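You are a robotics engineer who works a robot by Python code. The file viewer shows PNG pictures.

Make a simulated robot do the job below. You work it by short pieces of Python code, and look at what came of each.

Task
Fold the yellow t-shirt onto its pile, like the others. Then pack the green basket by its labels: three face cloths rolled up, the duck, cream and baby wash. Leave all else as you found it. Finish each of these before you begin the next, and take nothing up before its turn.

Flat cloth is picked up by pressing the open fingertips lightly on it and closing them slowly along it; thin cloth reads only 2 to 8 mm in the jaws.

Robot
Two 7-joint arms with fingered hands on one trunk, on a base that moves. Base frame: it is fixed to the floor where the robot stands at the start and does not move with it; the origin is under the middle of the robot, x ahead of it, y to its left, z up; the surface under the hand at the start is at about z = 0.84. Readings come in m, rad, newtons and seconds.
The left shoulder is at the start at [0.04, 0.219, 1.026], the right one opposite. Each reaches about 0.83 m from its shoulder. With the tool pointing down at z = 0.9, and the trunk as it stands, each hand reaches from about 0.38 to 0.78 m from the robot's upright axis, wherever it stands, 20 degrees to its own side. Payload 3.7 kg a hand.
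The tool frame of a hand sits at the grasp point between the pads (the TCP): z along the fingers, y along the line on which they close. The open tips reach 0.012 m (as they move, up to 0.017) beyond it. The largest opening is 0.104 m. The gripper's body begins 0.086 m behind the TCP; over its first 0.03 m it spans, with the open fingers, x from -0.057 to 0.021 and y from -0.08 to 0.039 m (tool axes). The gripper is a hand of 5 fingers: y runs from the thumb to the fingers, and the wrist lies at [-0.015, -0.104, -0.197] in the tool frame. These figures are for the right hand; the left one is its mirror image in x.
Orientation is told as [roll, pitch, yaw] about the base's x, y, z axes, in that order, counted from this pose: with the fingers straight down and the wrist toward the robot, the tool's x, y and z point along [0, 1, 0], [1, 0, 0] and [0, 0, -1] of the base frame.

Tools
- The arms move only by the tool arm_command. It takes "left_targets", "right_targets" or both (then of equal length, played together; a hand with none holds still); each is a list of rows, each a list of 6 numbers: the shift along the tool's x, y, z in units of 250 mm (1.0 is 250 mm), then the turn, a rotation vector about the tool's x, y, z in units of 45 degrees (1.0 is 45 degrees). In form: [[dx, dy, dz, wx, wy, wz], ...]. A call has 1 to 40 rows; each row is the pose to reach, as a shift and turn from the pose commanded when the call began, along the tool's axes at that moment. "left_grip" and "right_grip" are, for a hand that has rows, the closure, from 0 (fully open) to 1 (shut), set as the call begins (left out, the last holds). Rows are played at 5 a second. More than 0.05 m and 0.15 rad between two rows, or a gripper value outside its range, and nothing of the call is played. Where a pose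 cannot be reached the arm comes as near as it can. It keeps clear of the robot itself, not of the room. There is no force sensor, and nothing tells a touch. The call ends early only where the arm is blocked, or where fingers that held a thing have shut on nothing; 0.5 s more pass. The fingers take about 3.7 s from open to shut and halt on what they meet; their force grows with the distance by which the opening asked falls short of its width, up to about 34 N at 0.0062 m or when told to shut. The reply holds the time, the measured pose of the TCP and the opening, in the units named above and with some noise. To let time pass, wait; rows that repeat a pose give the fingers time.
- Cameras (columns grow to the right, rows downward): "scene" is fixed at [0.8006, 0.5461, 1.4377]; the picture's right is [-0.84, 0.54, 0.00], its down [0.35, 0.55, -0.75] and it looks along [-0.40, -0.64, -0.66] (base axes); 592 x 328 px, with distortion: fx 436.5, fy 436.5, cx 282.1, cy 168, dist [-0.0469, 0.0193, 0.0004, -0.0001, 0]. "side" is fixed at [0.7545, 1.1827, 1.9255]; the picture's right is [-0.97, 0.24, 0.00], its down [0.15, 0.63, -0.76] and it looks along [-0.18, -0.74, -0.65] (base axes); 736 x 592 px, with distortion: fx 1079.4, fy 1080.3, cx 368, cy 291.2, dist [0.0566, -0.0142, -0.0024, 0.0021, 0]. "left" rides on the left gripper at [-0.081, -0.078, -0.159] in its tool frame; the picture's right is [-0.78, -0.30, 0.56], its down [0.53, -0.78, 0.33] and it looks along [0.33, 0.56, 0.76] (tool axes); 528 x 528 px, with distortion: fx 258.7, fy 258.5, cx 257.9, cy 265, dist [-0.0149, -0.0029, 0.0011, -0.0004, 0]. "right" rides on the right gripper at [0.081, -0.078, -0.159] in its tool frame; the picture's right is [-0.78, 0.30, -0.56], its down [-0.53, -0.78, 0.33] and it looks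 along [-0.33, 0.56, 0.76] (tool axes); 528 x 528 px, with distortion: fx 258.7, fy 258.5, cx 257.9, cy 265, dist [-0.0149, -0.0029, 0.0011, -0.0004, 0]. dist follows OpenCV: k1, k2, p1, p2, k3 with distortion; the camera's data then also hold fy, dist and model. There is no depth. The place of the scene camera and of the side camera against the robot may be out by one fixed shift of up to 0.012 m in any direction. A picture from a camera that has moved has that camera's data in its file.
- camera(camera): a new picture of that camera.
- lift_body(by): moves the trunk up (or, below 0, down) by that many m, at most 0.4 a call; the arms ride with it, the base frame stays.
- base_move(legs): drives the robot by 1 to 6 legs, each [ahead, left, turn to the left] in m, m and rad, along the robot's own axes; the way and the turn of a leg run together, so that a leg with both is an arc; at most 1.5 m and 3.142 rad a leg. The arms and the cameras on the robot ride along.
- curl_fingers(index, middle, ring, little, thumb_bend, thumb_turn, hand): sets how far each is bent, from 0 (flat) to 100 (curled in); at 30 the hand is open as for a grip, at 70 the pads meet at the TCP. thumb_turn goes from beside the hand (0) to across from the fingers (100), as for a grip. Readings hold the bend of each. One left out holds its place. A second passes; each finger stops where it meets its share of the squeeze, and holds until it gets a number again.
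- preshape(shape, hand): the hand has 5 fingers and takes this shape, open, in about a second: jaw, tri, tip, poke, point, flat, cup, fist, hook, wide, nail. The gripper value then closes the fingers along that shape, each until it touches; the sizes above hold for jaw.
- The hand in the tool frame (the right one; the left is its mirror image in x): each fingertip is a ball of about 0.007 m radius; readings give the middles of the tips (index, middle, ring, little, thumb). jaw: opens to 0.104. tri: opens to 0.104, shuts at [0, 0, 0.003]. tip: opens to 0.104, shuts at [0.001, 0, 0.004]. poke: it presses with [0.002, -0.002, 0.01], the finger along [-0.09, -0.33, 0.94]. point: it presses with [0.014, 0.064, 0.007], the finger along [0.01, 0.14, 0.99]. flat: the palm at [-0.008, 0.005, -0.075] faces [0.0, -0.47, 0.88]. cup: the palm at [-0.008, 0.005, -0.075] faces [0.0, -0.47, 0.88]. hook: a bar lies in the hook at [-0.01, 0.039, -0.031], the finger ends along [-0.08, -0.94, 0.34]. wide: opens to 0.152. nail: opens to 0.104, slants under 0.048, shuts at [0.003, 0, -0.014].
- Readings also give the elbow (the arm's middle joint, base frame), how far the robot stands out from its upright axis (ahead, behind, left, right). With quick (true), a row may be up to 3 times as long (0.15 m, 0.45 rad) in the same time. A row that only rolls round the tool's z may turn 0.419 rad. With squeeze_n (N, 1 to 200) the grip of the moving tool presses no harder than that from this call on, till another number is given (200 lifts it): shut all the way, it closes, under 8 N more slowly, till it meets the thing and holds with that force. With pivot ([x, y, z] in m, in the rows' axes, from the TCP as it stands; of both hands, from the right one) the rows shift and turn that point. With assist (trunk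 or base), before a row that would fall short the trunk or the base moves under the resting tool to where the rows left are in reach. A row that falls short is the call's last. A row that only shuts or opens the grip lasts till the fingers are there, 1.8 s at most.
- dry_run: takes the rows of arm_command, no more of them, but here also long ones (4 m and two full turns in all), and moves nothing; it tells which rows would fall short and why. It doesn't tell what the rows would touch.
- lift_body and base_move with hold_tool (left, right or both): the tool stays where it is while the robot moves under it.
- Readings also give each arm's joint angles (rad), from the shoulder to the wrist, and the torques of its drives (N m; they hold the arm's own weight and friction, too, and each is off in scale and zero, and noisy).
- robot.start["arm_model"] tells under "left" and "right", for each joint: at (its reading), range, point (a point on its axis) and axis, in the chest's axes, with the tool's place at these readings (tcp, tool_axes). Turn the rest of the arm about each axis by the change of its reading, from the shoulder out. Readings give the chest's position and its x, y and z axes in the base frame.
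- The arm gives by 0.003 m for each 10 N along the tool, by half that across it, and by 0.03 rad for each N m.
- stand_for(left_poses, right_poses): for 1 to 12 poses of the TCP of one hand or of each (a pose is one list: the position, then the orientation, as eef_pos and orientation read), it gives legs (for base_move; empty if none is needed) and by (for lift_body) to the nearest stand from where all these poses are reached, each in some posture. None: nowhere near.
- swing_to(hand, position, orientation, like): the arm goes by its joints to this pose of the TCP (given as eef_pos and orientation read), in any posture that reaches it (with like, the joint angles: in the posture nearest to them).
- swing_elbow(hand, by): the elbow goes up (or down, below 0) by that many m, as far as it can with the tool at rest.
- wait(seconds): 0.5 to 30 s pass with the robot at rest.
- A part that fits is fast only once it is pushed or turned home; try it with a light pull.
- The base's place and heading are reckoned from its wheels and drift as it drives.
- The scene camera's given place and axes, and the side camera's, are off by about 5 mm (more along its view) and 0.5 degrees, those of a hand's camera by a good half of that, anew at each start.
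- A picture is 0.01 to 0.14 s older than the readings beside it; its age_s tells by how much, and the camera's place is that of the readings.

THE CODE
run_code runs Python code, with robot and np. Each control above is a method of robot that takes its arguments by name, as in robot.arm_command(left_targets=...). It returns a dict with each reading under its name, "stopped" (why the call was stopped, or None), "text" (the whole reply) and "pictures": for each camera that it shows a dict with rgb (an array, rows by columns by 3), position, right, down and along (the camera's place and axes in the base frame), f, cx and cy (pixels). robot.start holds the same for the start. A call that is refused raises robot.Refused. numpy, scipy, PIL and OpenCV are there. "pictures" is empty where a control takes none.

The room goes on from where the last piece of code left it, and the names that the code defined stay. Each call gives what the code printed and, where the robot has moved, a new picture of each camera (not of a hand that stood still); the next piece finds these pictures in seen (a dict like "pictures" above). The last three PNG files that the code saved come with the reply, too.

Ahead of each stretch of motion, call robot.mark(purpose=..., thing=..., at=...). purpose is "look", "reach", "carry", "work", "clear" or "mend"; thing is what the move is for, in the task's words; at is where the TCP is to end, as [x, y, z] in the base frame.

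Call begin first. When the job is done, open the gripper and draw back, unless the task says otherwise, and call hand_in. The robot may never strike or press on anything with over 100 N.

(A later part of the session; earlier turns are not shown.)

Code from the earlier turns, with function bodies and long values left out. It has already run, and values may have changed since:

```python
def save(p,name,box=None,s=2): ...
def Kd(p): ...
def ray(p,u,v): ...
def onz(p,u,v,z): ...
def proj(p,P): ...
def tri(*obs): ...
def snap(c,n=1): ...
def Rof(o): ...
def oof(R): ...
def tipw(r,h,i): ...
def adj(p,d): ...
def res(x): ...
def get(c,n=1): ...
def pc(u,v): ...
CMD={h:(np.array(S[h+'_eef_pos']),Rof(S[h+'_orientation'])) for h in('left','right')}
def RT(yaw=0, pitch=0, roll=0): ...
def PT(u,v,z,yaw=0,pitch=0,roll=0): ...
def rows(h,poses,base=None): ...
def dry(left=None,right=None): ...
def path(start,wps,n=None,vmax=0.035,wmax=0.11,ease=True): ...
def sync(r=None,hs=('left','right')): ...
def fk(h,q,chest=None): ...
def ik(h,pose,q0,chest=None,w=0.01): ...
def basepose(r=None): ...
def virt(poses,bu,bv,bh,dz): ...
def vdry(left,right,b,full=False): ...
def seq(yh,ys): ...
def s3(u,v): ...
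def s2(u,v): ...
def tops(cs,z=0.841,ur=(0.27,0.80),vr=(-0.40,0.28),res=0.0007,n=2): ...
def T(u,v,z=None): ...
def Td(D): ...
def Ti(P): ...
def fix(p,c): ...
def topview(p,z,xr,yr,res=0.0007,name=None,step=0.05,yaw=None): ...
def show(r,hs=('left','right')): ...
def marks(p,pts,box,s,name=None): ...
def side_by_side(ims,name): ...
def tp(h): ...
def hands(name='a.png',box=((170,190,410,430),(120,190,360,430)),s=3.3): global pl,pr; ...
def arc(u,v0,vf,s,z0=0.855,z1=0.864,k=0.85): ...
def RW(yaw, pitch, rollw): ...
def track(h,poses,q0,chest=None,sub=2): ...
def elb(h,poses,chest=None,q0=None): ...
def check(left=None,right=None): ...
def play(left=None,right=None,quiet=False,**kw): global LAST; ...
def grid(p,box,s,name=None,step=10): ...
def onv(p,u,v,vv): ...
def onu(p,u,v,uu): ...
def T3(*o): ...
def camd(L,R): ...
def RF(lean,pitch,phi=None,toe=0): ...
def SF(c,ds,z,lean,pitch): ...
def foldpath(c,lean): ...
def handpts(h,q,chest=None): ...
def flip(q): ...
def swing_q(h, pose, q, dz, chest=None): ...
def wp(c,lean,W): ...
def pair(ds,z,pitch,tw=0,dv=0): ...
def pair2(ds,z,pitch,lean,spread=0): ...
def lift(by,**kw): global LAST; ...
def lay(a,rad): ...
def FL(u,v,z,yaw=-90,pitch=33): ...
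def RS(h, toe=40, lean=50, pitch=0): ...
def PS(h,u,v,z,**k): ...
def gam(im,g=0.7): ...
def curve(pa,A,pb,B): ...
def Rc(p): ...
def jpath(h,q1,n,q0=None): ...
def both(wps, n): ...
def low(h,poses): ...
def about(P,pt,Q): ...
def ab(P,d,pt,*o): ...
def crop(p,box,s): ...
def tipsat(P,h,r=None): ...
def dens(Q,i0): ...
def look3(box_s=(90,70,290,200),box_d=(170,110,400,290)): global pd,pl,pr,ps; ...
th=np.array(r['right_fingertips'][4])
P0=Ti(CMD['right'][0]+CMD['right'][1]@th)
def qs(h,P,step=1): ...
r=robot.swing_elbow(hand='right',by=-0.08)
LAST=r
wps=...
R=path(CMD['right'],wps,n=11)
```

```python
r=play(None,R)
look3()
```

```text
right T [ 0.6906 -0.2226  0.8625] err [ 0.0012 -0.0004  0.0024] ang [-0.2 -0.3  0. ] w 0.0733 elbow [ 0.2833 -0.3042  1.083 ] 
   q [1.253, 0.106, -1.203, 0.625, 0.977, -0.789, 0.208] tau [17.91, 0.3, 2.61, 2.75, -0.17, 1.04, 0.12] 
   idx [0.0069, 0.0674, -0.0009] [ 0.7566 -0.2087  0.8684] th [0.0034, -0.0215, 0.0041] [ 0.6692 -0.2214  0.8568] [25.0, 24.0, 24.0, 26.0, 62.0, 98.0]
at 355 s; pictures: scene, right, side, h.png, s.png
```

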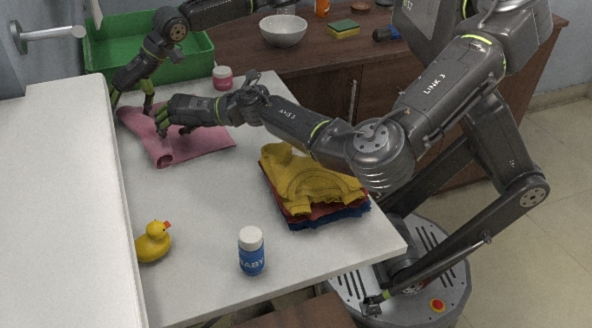

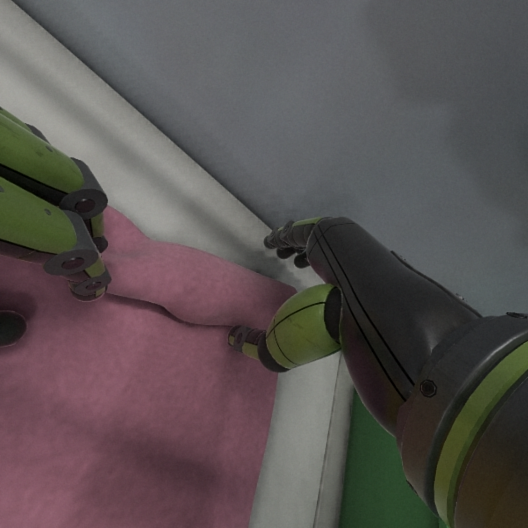

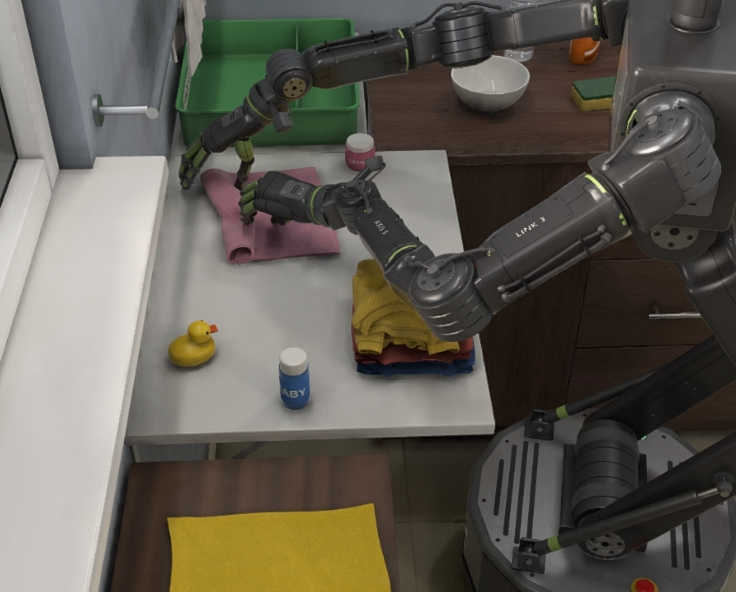

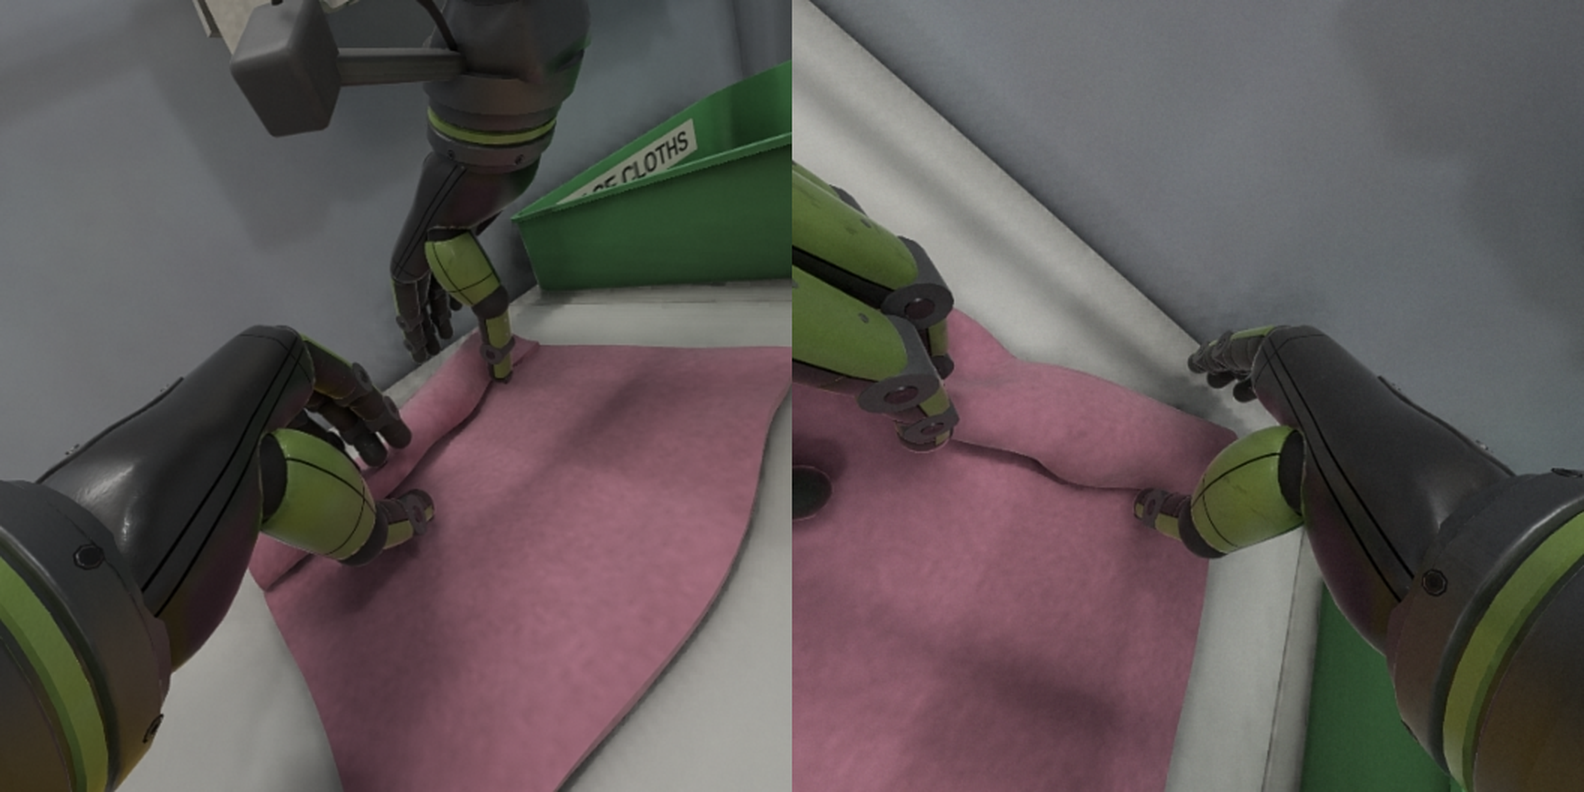

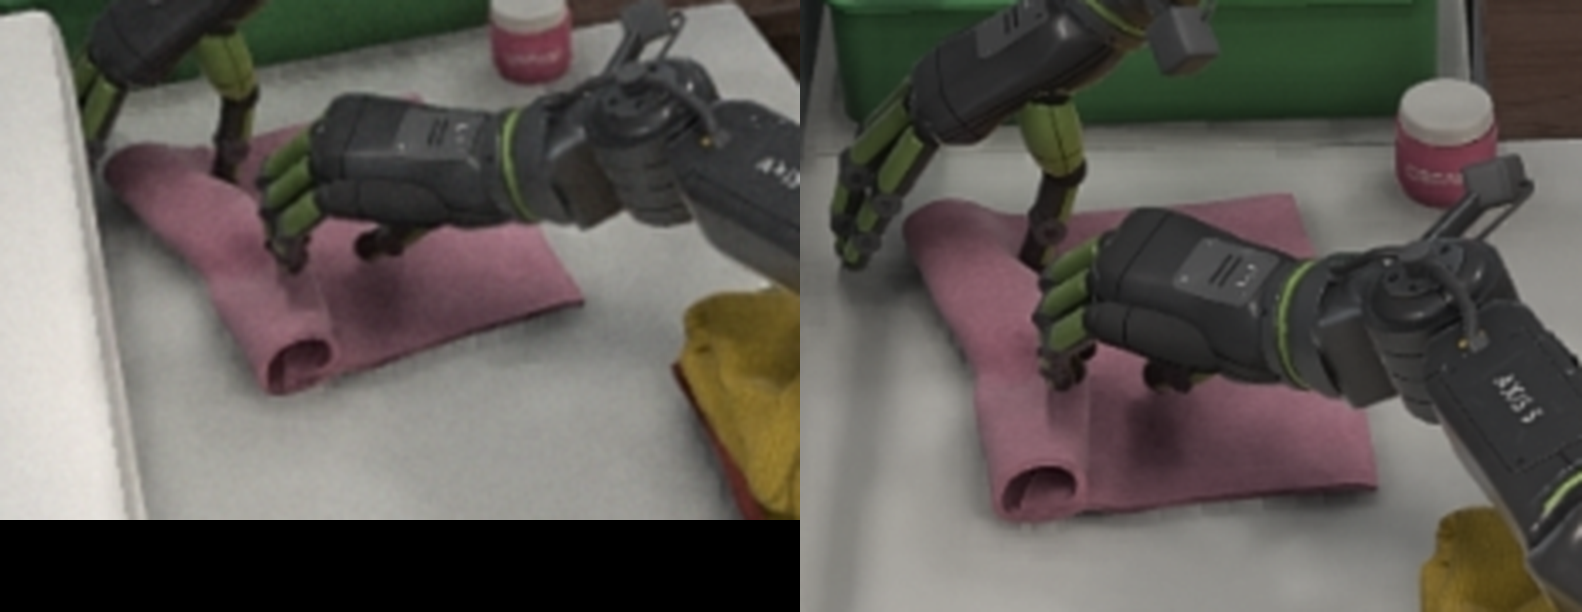

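```python
robot.mark(purpose='work',thing='pink face cloth',at=list(map(float,CMD['right'][0])))
r=robot.curl_fingers(hand='right',index=62,middle=62,ring=62,little=62); LAST=r; show(r,['right'])
print(tipsat((np.array(r['right_eef_pos']),Rof(r['right_orientation'])),'right').round(3))
look3()
```

```text
right T [ 0.6891 -0.2222  0.8624] err [-0.0003 -0.0001  0.0023] ang [-0.3 -0.4  0. ] w 0.0237 elbow [ 0.2828 -0.3074  1.0821] 
   q [1.25, 0.117, -1.204, 0.648, 0.969, -0.792, 0.225] tau [17.83, -0.09, 3.2, 2.06, -0.08, 0.88, 0.04] 
   idx [0.005, 0.0171, 0.0036] [ 0.7058 -0.2155  0.8601] th [0.0034, -0.0215, 0.0041] [ 0.6677 -0.2211  0.8566] [62.0, 62.0, 62.0, 62.0, 61.0, 100.0]
[[ 0.706 -0.216  0.86 ]
 [ 0.708 -0.231  0.859]
 [ 0.709 -0.248  0.864]
 [ 0.712 -0.263  0.876]
 [ 0.668 -0.221  0.857]]
at 357 s; pictures: scene, right, side, h.png, s.png
```

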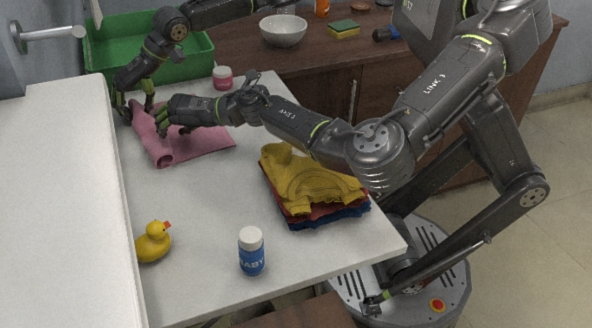

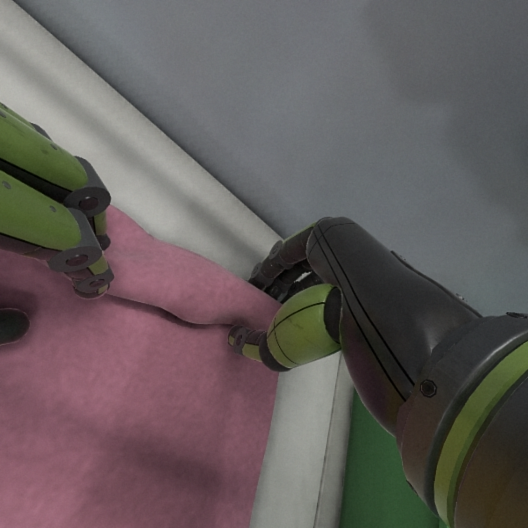

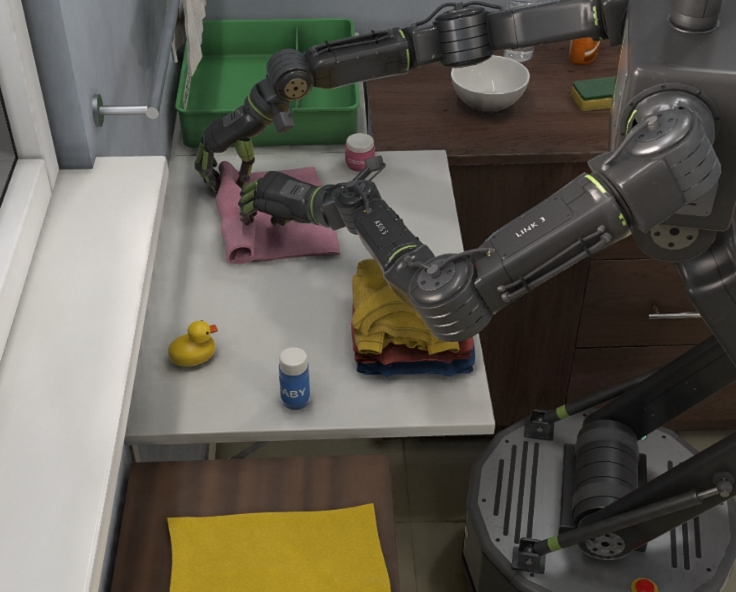

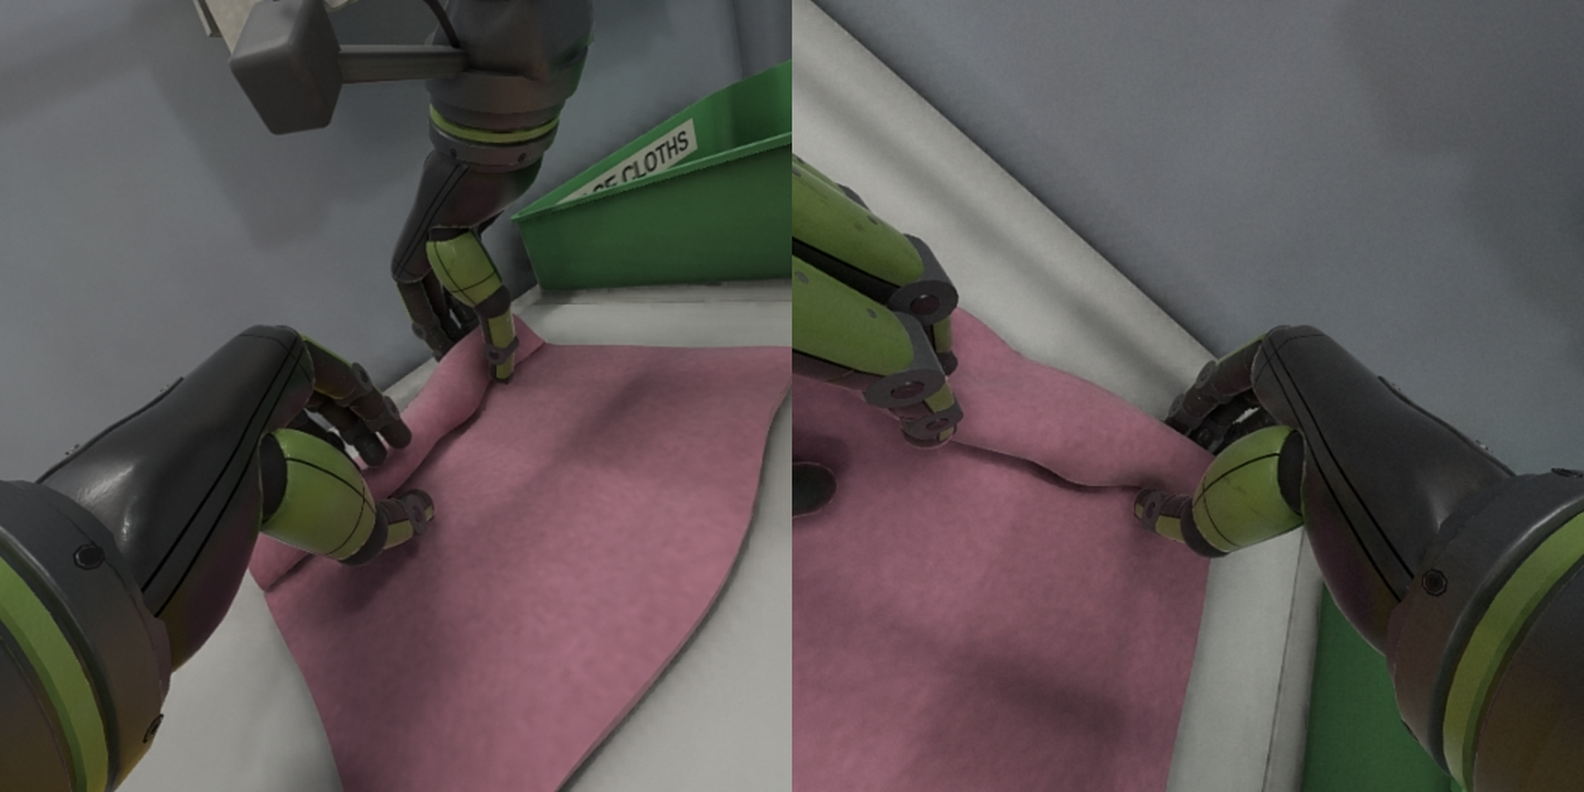

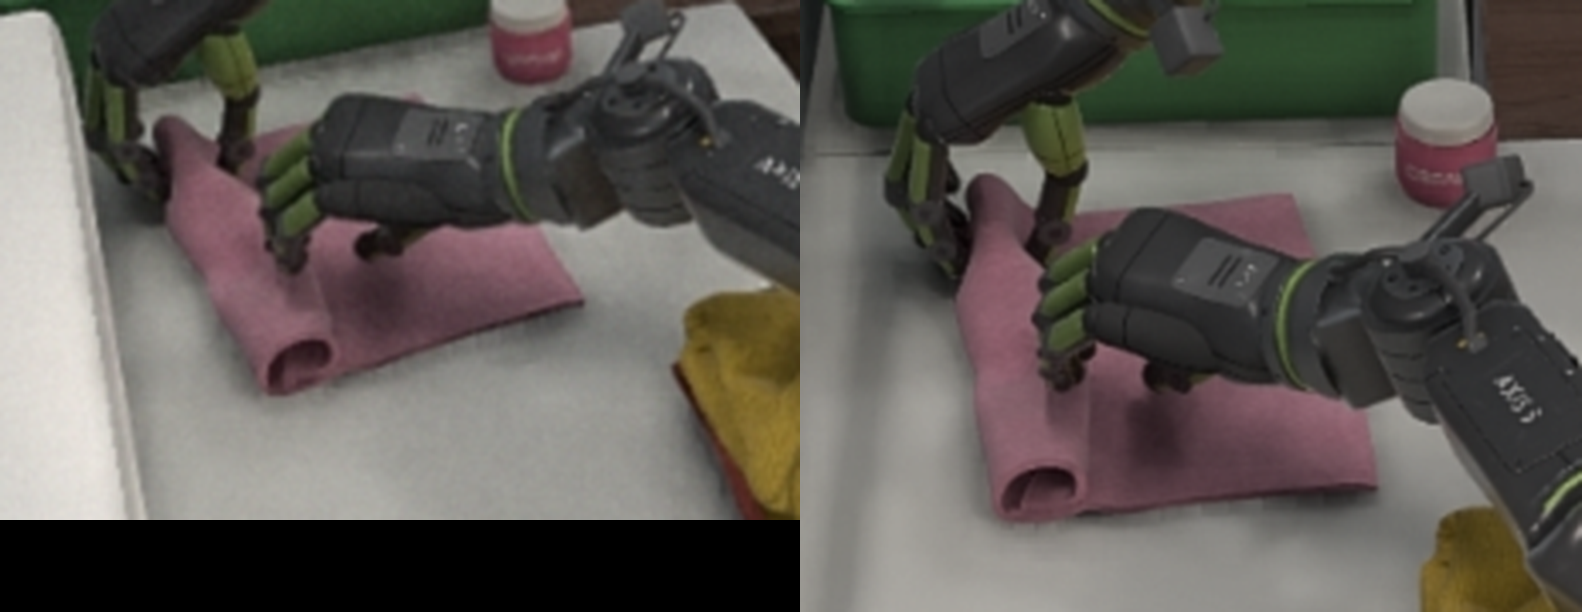

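```python
r=robot.curl_fingers(hand='right',index=68,middle=68,ring=69,little=70); LAST=r
print(r['right_fingertips'],r['right_width'])
th=np.array(r['right_fingertips'][4])
wps=[about(T(0.669,-0.221,0.8545),th,RT(5,20,2)),about(T(0.667,-0.221,0.8555),th,RT(4,40,4))]
R=path(CMD['right'],wps,n=9)
qs('right',R,2)
print(tipsat(R[-1],'right').round(3),camd([CMD['left']]*len(R),R),low('right',R))
if check(None,R):
    r=play(None,R)
look3()
```

```text
[[0.0056, 0.0103, 0.0046], [-0.0108, 0.009, 0.0038], [-0.0268, 0.0092, 0.0], [-0.0423, 0.0101, -0.0121], [0.0034, -0.0215, 0.0041]] 0.0159
[ 1.22  0.15 -1.21  0.71  0.93 -0.74  0.28] [ 0.28 -0.32  1.07] 0.0
[ 1.16  0.25 -1.22  0.9   0.77 -0.64  0.46] [ 0.26 -0.35  1.06] 0.0
[ 1.07  0.32 -1.18  1.04  0.51 -0.52  0.67] [ 0.24 -0.36  1.03] 0.0
[ 0.94  0.34 -1.05  1.12  0.21 -0.41  0.82] [ 0.22 -0.37  1.  ] 0.0
[ 0.81  0.31 -0.89  1.15 -0.03 -0.32  0.88] [ 0.2  -0.36  0.97] 0.0
[[ 0.691 -0.217  0.876]
 [ 0.692 -0.234  0.875]
 [ 0.691 -0.25   0.877]
 [ 0.686 -0.266  0.886]
 [ 0.667 -0.221  0.856]] [0.14 0.14 0.13 0.12 0.11 0.1  0.1  0.1  0.09] [0.888 0.888 0.886 0.883 0.88  0.877 0.875 0.872 0.87 ]
right elbow lowest [ 0.1989 -0.3559  0.9718] last [ 0.1989 -0.3559  0.9718] v range -0.3665 -0.3178 wrist last [ 0.4779 -0.2666  0.955 ] maxerr 0.0000 q [ 0.81  0.31 -0.89  1.15 -0.03 -0.32  0.88]
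every row is in reach
right T [ 0.6814 -0.2245  0.8738] err [ 0.0002 -0.0008  0.0015] ang [-0.2  0.1 -0. ] w 0.0159 elbow [ 0.1964 -0.3554  0.971 ] 
   q [0.806, 0.318, -0.878, 1.162, 0.003, -0.325, 0.838] tau [15.58, 0.34, 3.98, 4.43, -0.18, 0.99, 0.04] 
   idx [0.0055, 0.0088, 0.004] [ 0.69   -0.2181  0.8767] th [0.0034, -0.0215, 0.0041] [ 0.6671 -0.2219  0.857 ] [68.0, 68.0, 69.0, 69.0, 62.0, 100.0]
at 361 s; pictures: scene, right, side, h.png, s.png
```

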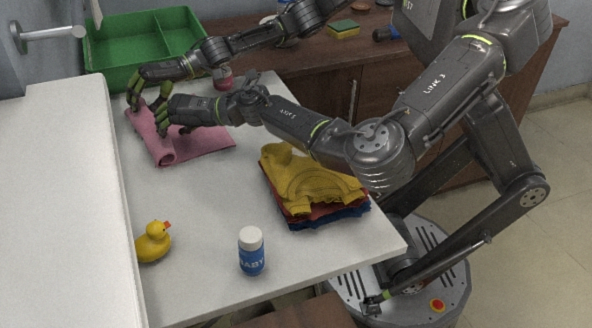

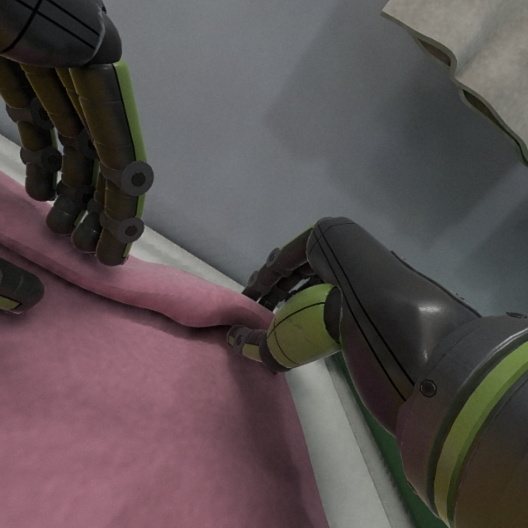

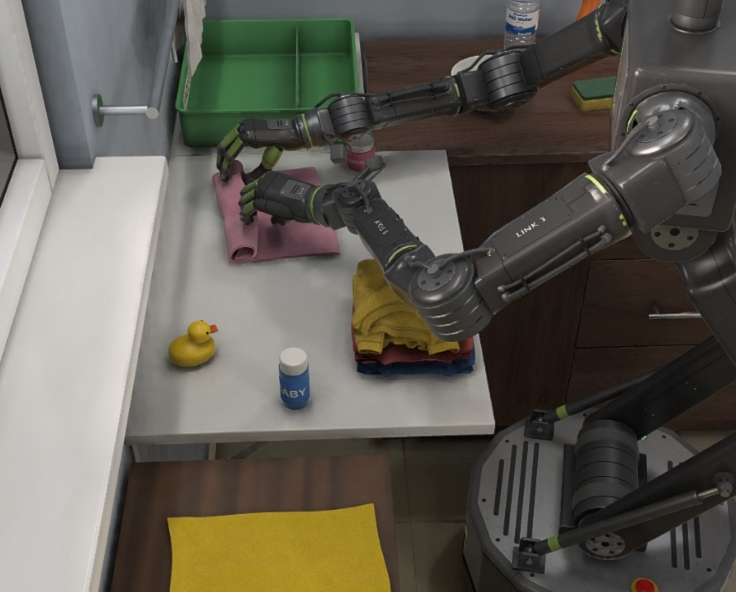

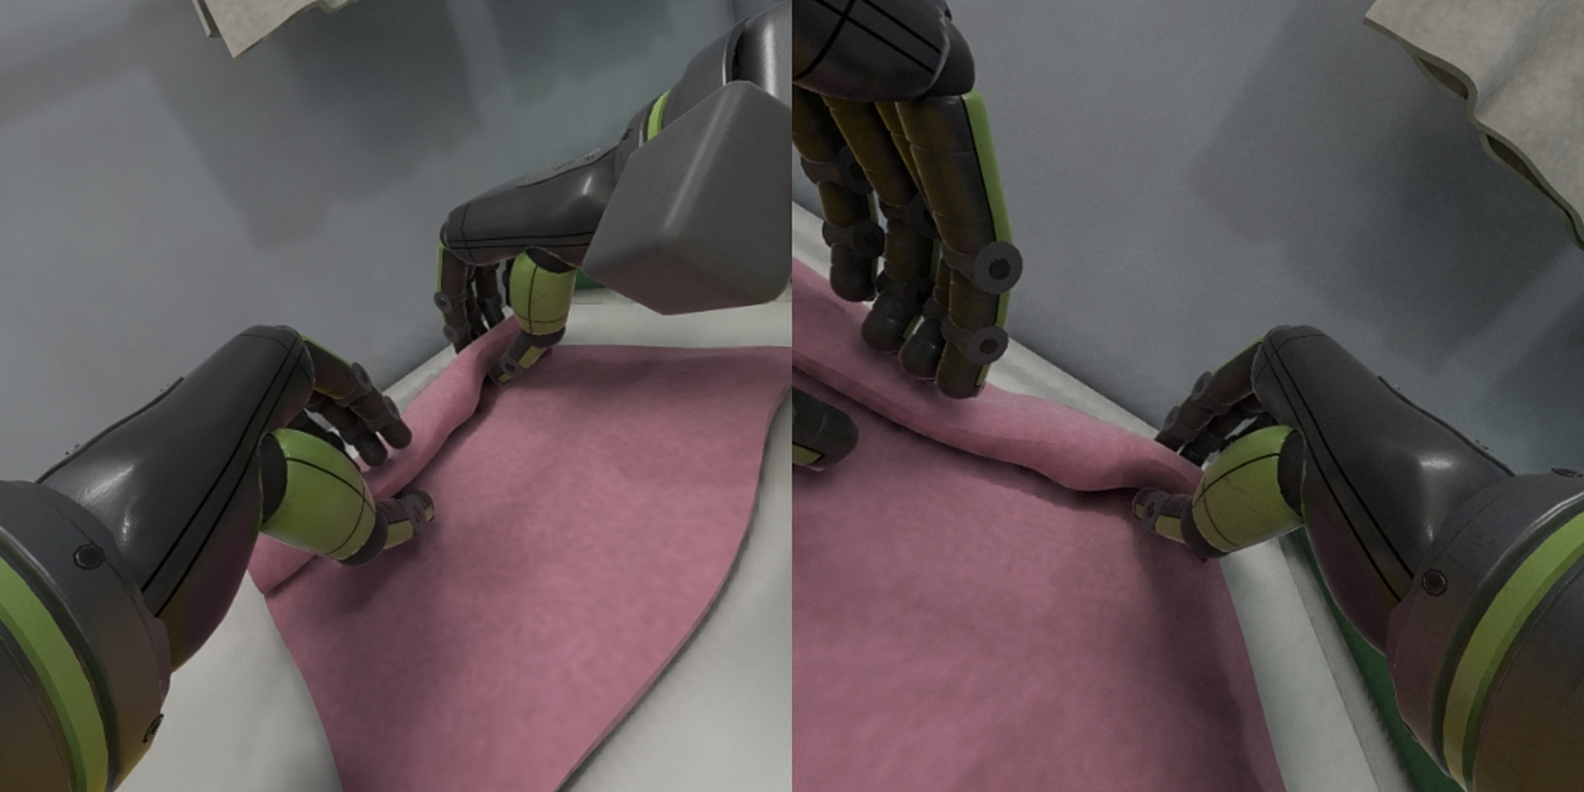

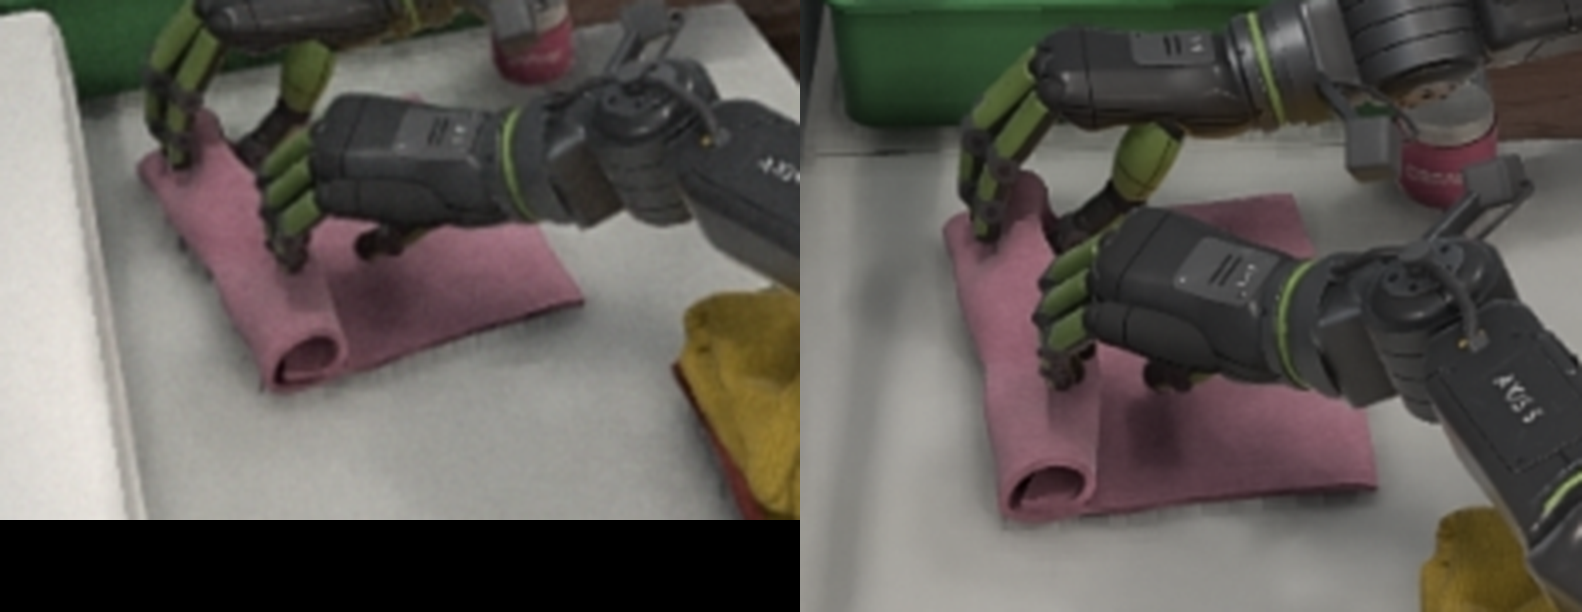

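```python
print(Ti(CMD['right'][0]),Ti(CMD['left'][0]))
fm=np.array(LAST['right_fingertips'][1]); print(Ti(CMD['right'][0]+CMD['right'][1]@fm))
wps=[about(T(0.675,-0.2335,0.8755),fm,RT(6,39,4)),about(T(0.661,-0.233,0.874),fm,RT(9,33,4)),about(T(0.652,-0.233,0.871),fm,RT(12,27,3))]
R=path(CMD['right'],wps,n=8)
qs('right',R,2)
for q in R: print(tipsat(q,'right')[[0,1,2,4]].round(3).tolist())
print(camd([CMD['left']]*len(R),R),low('right',R)); check(None,R)
```

```text
[ 0.6812 -0.2237  0.8723] [ 0.6193 -0.1179  0.8722]
[ 0.6917 -0.2335  0.8746]
[ 0.8   0.35 -0.9   1.21  0.03 -0.33  0.84] [ 0.19 -0.37  0.97] 0.0
[ 0.84  0.42 -1.    1.27  0.16 -0.37  0.82] [ 0.19 -0.39  0.98] 0.0
[ 0.94  0.48 -1.13  1.29  0.34 -0.4   0.78] [ 0.2  -0.4   1.01] 0.0
[ 1.01  0.51 -1.23  1.3   0.48 -0.43  0.73] [ 0.2  -0.41  1.03] 0.0
[[0.679, -0.217, 0.876], [0.681, -0.234, 0.875], [0.681, -0.25, 0.878], [0.656, -0.222, 0.856]]
[[0.671, -0.217, 0.876], [0.674, -0.234, 0.875], [0.674, -0.25, 0.878], [0.648, -0.222, 0.857]]
[[0.665, -0.217, 0.876], [0.668, -0.233, 0.875], [0.669, -0.25, 0.877], [0.642, -0.222, 0.857]]
[[0.661, -0.217, 0.875], [0.664, -0.233, 0.874], [0.665, -0.249, 0.877], [0.636, -0.223, 0.858]]
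[[0.656, -0.217, 0.874], [0.66, -0.233, 0.874], [0.661, -0.249, 0.876], [0.632, -0.223, 0.858]]
[[0.653, -0.217, 0.874], [0.656, -0.233, 0.873], [0.658, -0.249, 0.876], [0.628, -0.224, 0.858]]
[[0.65, -0.217, 0.872], [0.654, -0.233, 0.872], [0.656, -0.249, 0.875], [0.625, -0.224, 0.858]]
[[0.648, -0.217, 0.872], [0.652, -0.233, 0.871], [0.654, -0.249, 0.874], [0.622, -0.225, 0.858]]
[0.09 0.09 0.09 0.09 0.09 0.09 0.09 0.09] [0.871 0.873 0.874 0.876 0.878 0.88  0.881 0.882]
right elbow lowest [ 0.1916 -0.3655  0.9702] last [ 0.2053 -0.4148  1.0346] v range -0.4148 -0.3655 wrist last [ 0.4671 -0.2873  0.9981] maxerr 0.0000 q [ 1.04  0.51 -1.27  1.3   0.55 -0.44  0.7 ]
every row is in reach
at 361 s; pictures: scene, side
```

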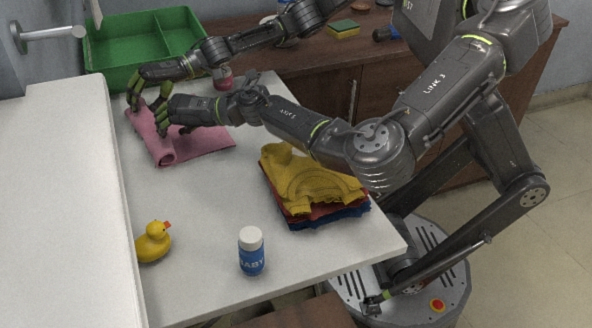

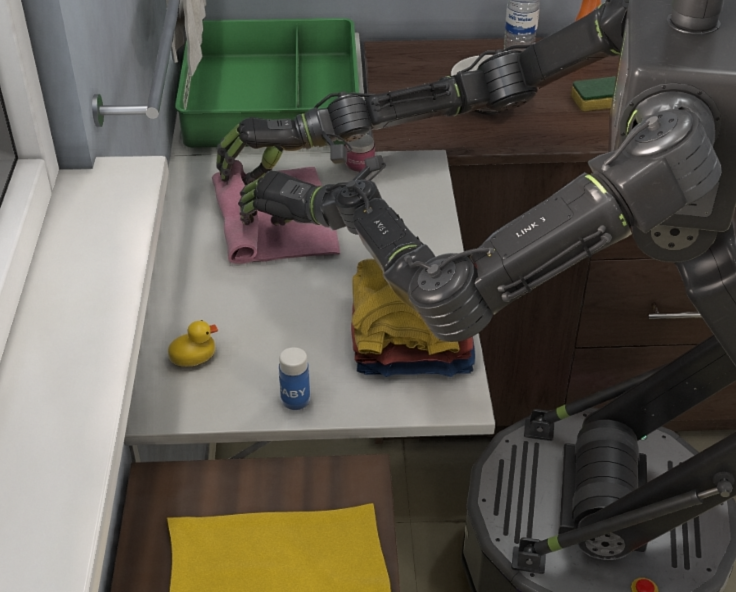

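```python
robot.mark(purpose='work',thing='pink face cloth',at=list(map(float,R[-1][0])))
r=play(None,R)
look3()
```

```text
right T [ 0.6399 -0.2247  0.8726] err [-0.0001  0.0001  0.0018] ang [-0.1 -0.1 -0.1] w 0.0155 elbow [ 0.2028 -0.4162  1.0391] 
   q [1.054, 0.522, -1.283, 1.314, 0.524, -0.438, 0.738] tau [15.83, 1.13, 5.86, 2.05, -0.15, 0.85, 0.06] 
   idx [0.0055, 0.0088, 0.004] [ 0.648  -0.2171  0.8733] th [0.0034, -0.0215, 0.0041] [ 0.6222 -0.2247  0.8593] [68.0, 68.0, 69.0, 69.0, 62.0, 100.0]
at 363 s; pictures: scene, right, side, h.png, s.png
```

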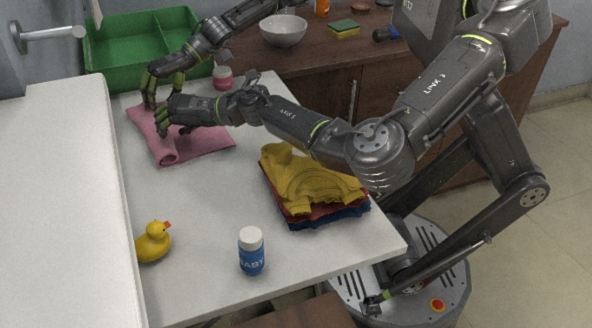

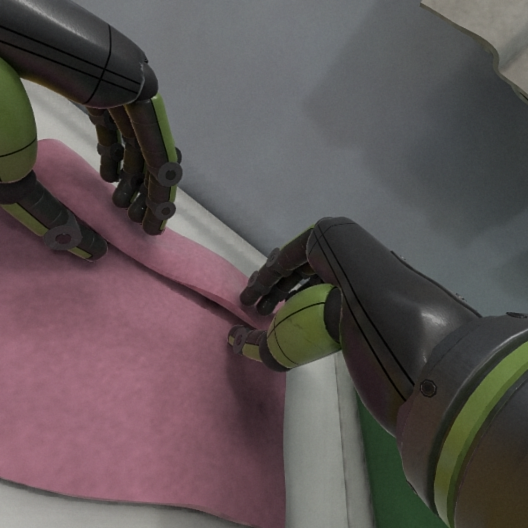

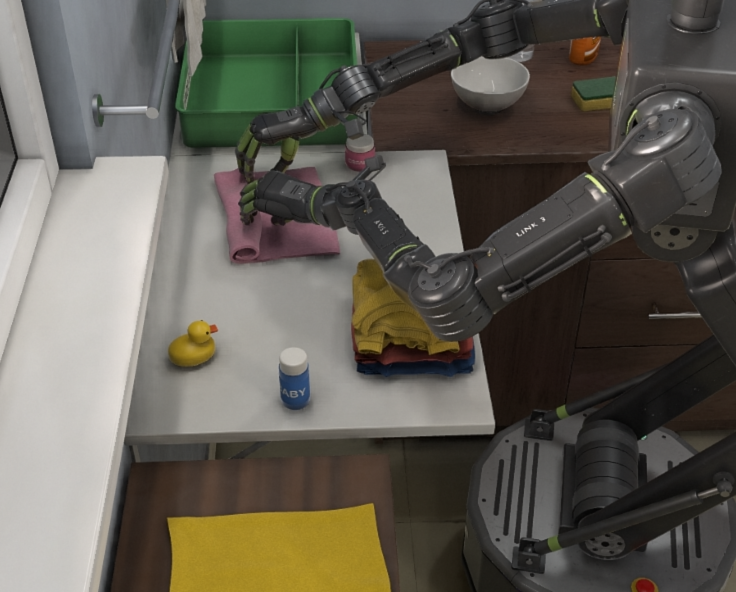

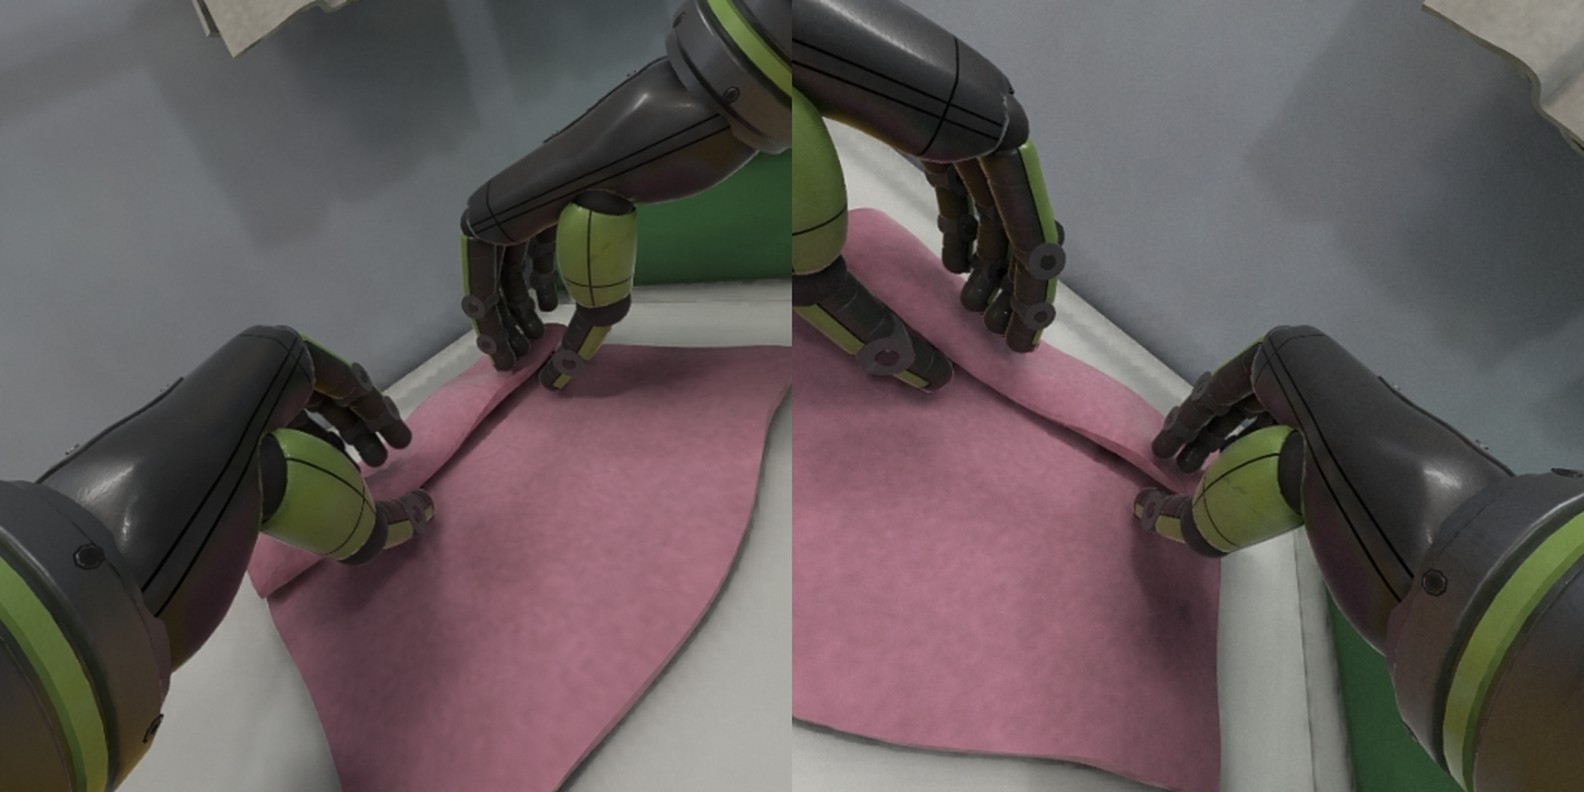

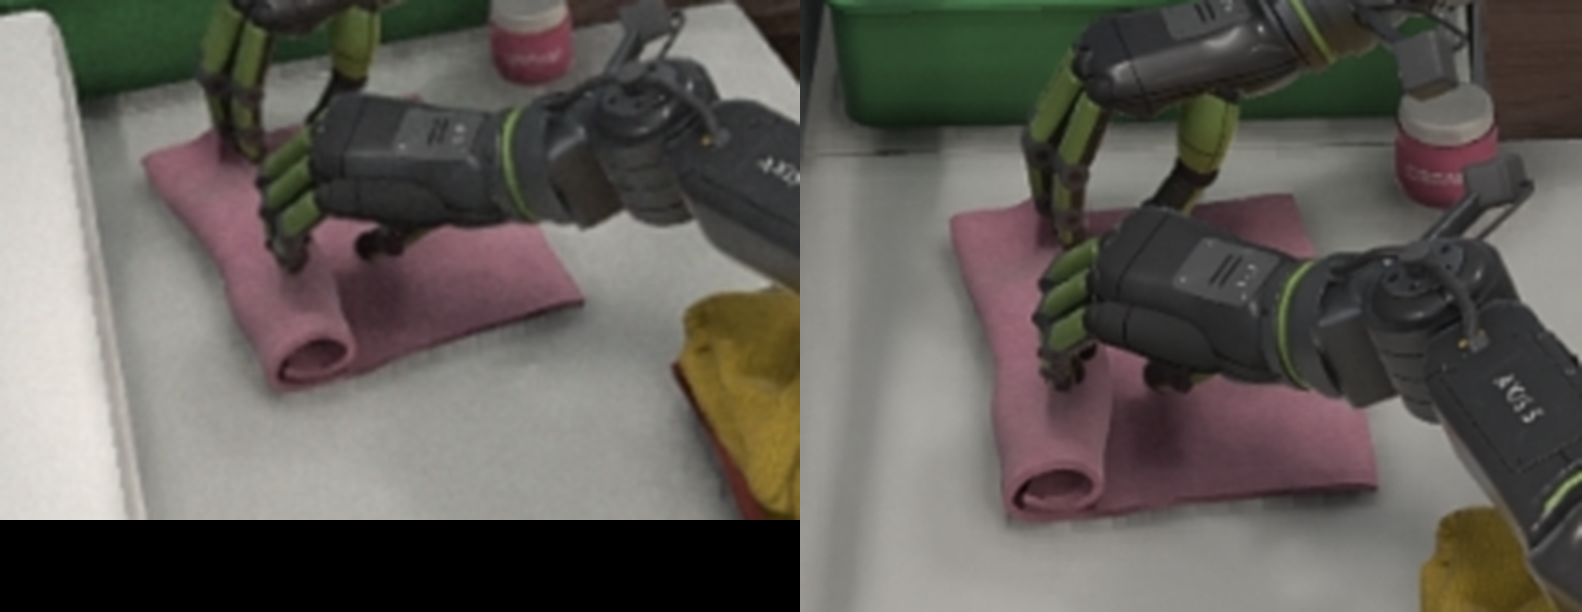

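```python
pl0=Ti(CMD['left'][0])
L=path(CMD['left'],[PT(0.615,-0.112,0.91,-22,32,-13),PT(0.59,-0.05,1.01,-22,20,-7),PT(0.56,0.01,1.10,-22,8,0)],n=12)
R=path(CMD['right'],[PT(0.640,-0.224,0.90,12,26,3),PT(0.648,-0.205,0.92,10,23,1),PT(0.655,-0.16,0.925,7,20,0)],n=12)
print(camd(L,R)); qs('left',L,4); qs('right',R,4)
if check(L,R):
    robot.mark(purpose='clear',thing='pink face cloth',at=list(map(float,R[-1][0])))
    r=play(L,R)
    r=robot.preshape(shape='flat',hand='right'); LAST=r; print(r['right_fingertips'])
    look3()
    o=tops(['side'],z=0.855,ur=(0.44,0.80),vr=(-0.34,0.04),res=0.0005)
```

```text
[0.09 0.1  0.1  0.11 0.12 0.14 0.15 0.17 0.18 0.2  0.21 0.22]
[ 1.07  0.52 -1.44  1.58 -0.06 -0.71  1.58] [0.36 0.28 1.04] 0.0
[ 1.32  0.63 -1.49  1.79  0.38 -0.92  1.37] [0.38 0.31 1.11] 0.0
[ 1.6   0.74 -1.47  1.89  0.88 -1.16  1.13] [0.37 0.34 1.18] 0.0
[ 1.08  0.52 -1.3   1.31  0.56 -0.45  0.73] [ 0.21 -0.42  1.04] 0.0
[ 1.15  0.51 -1.31  1.36  0.61 -0.57  0.73] [ 0.22 -0.42  1.06] 0.0
[ 1.2   0.4  -1.31  1.32  0.57 -0.74  0.79] [ 0.24 -0.39  1.07] 0.0
left elbow lowest [0.3646 0.2834 1.0383] last [0.3677 0.3492 1.2178] v range 0.2834 0.3492 wrist last [0.4443 0.0729 1.2807] maxerr 0.0000 q [ 1.74  0.76 -1.43  1.88  1.11 -1.33  1.  ]
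right elbow lowest [ 0.2076 -0.4181  1.0428] last [ 0.2559 -0.3685  1.0701] v range -0.4227 -0.3685 wrist last [ 0.4924 -0.195   1.0746] maxerr 0.0000 q [ 1.21  0.32 -1.31  1.29  0.53 -0.82  0.84]
every row is in reach
left T [0.5592 0.0101 1.1009] err [-0.0008  0.0001  0.0009] ang [ 0.  -0.2  0.1] w 0.0229 elbow [0.3678 0.3494 1.218 ] 
   q [1.726, 0.756, -1.412, 1.89, 1.101, -1.347, 1.009] tau [8.6, -1.05, 7.97, -1.04, -0.96, 0.36, -0.26] 
   idx [-0.0058, 0.0185, 0.0048] [ 0.5747 -0.0024  1.0988] th [-0.003, -0.0203, 0.0025] [0.5398 0.0146 1.0955] [61.0, 63.0, 66.0, 66.0, 60.0, 100.0]
right T [ 0.6549 -0.1605  0.9263] err [-0.0001 -0.0005  0.0013] ang [-0.4 -0.3 -0.1] w 0.0155 elbow [ 0.2517 -0.3682  1.0689] 
   q [1.194, 0.33, -1.285, 1.312, 0.508, -0.831, 0.829] tau [15.86, 0.72, 5.75, 2.39, -0.49, 0.86, 0.05] 
   idx [0.0055, 0.0088, 0.004] [ 0.6638 -0.1539  0.9256] th [0.0034, -0.0215, 0.0041] [ 0.6359 -0.1594  0.915 ] [68.0, 68.0, 69.0, 69.0, 62.0, 100.0]
[[0.0109, 0.0922, -0.0201], [-0.0121, 0.0997, -0.0126], [-0.032, 0.094, -0.0187], [-0.0557, 0.0692, -0.031], [0.0439, 0.0545, -0.0446]]
at 368 s; pictures: scene, right, left, side, h.png, s.png, top_side.png
```

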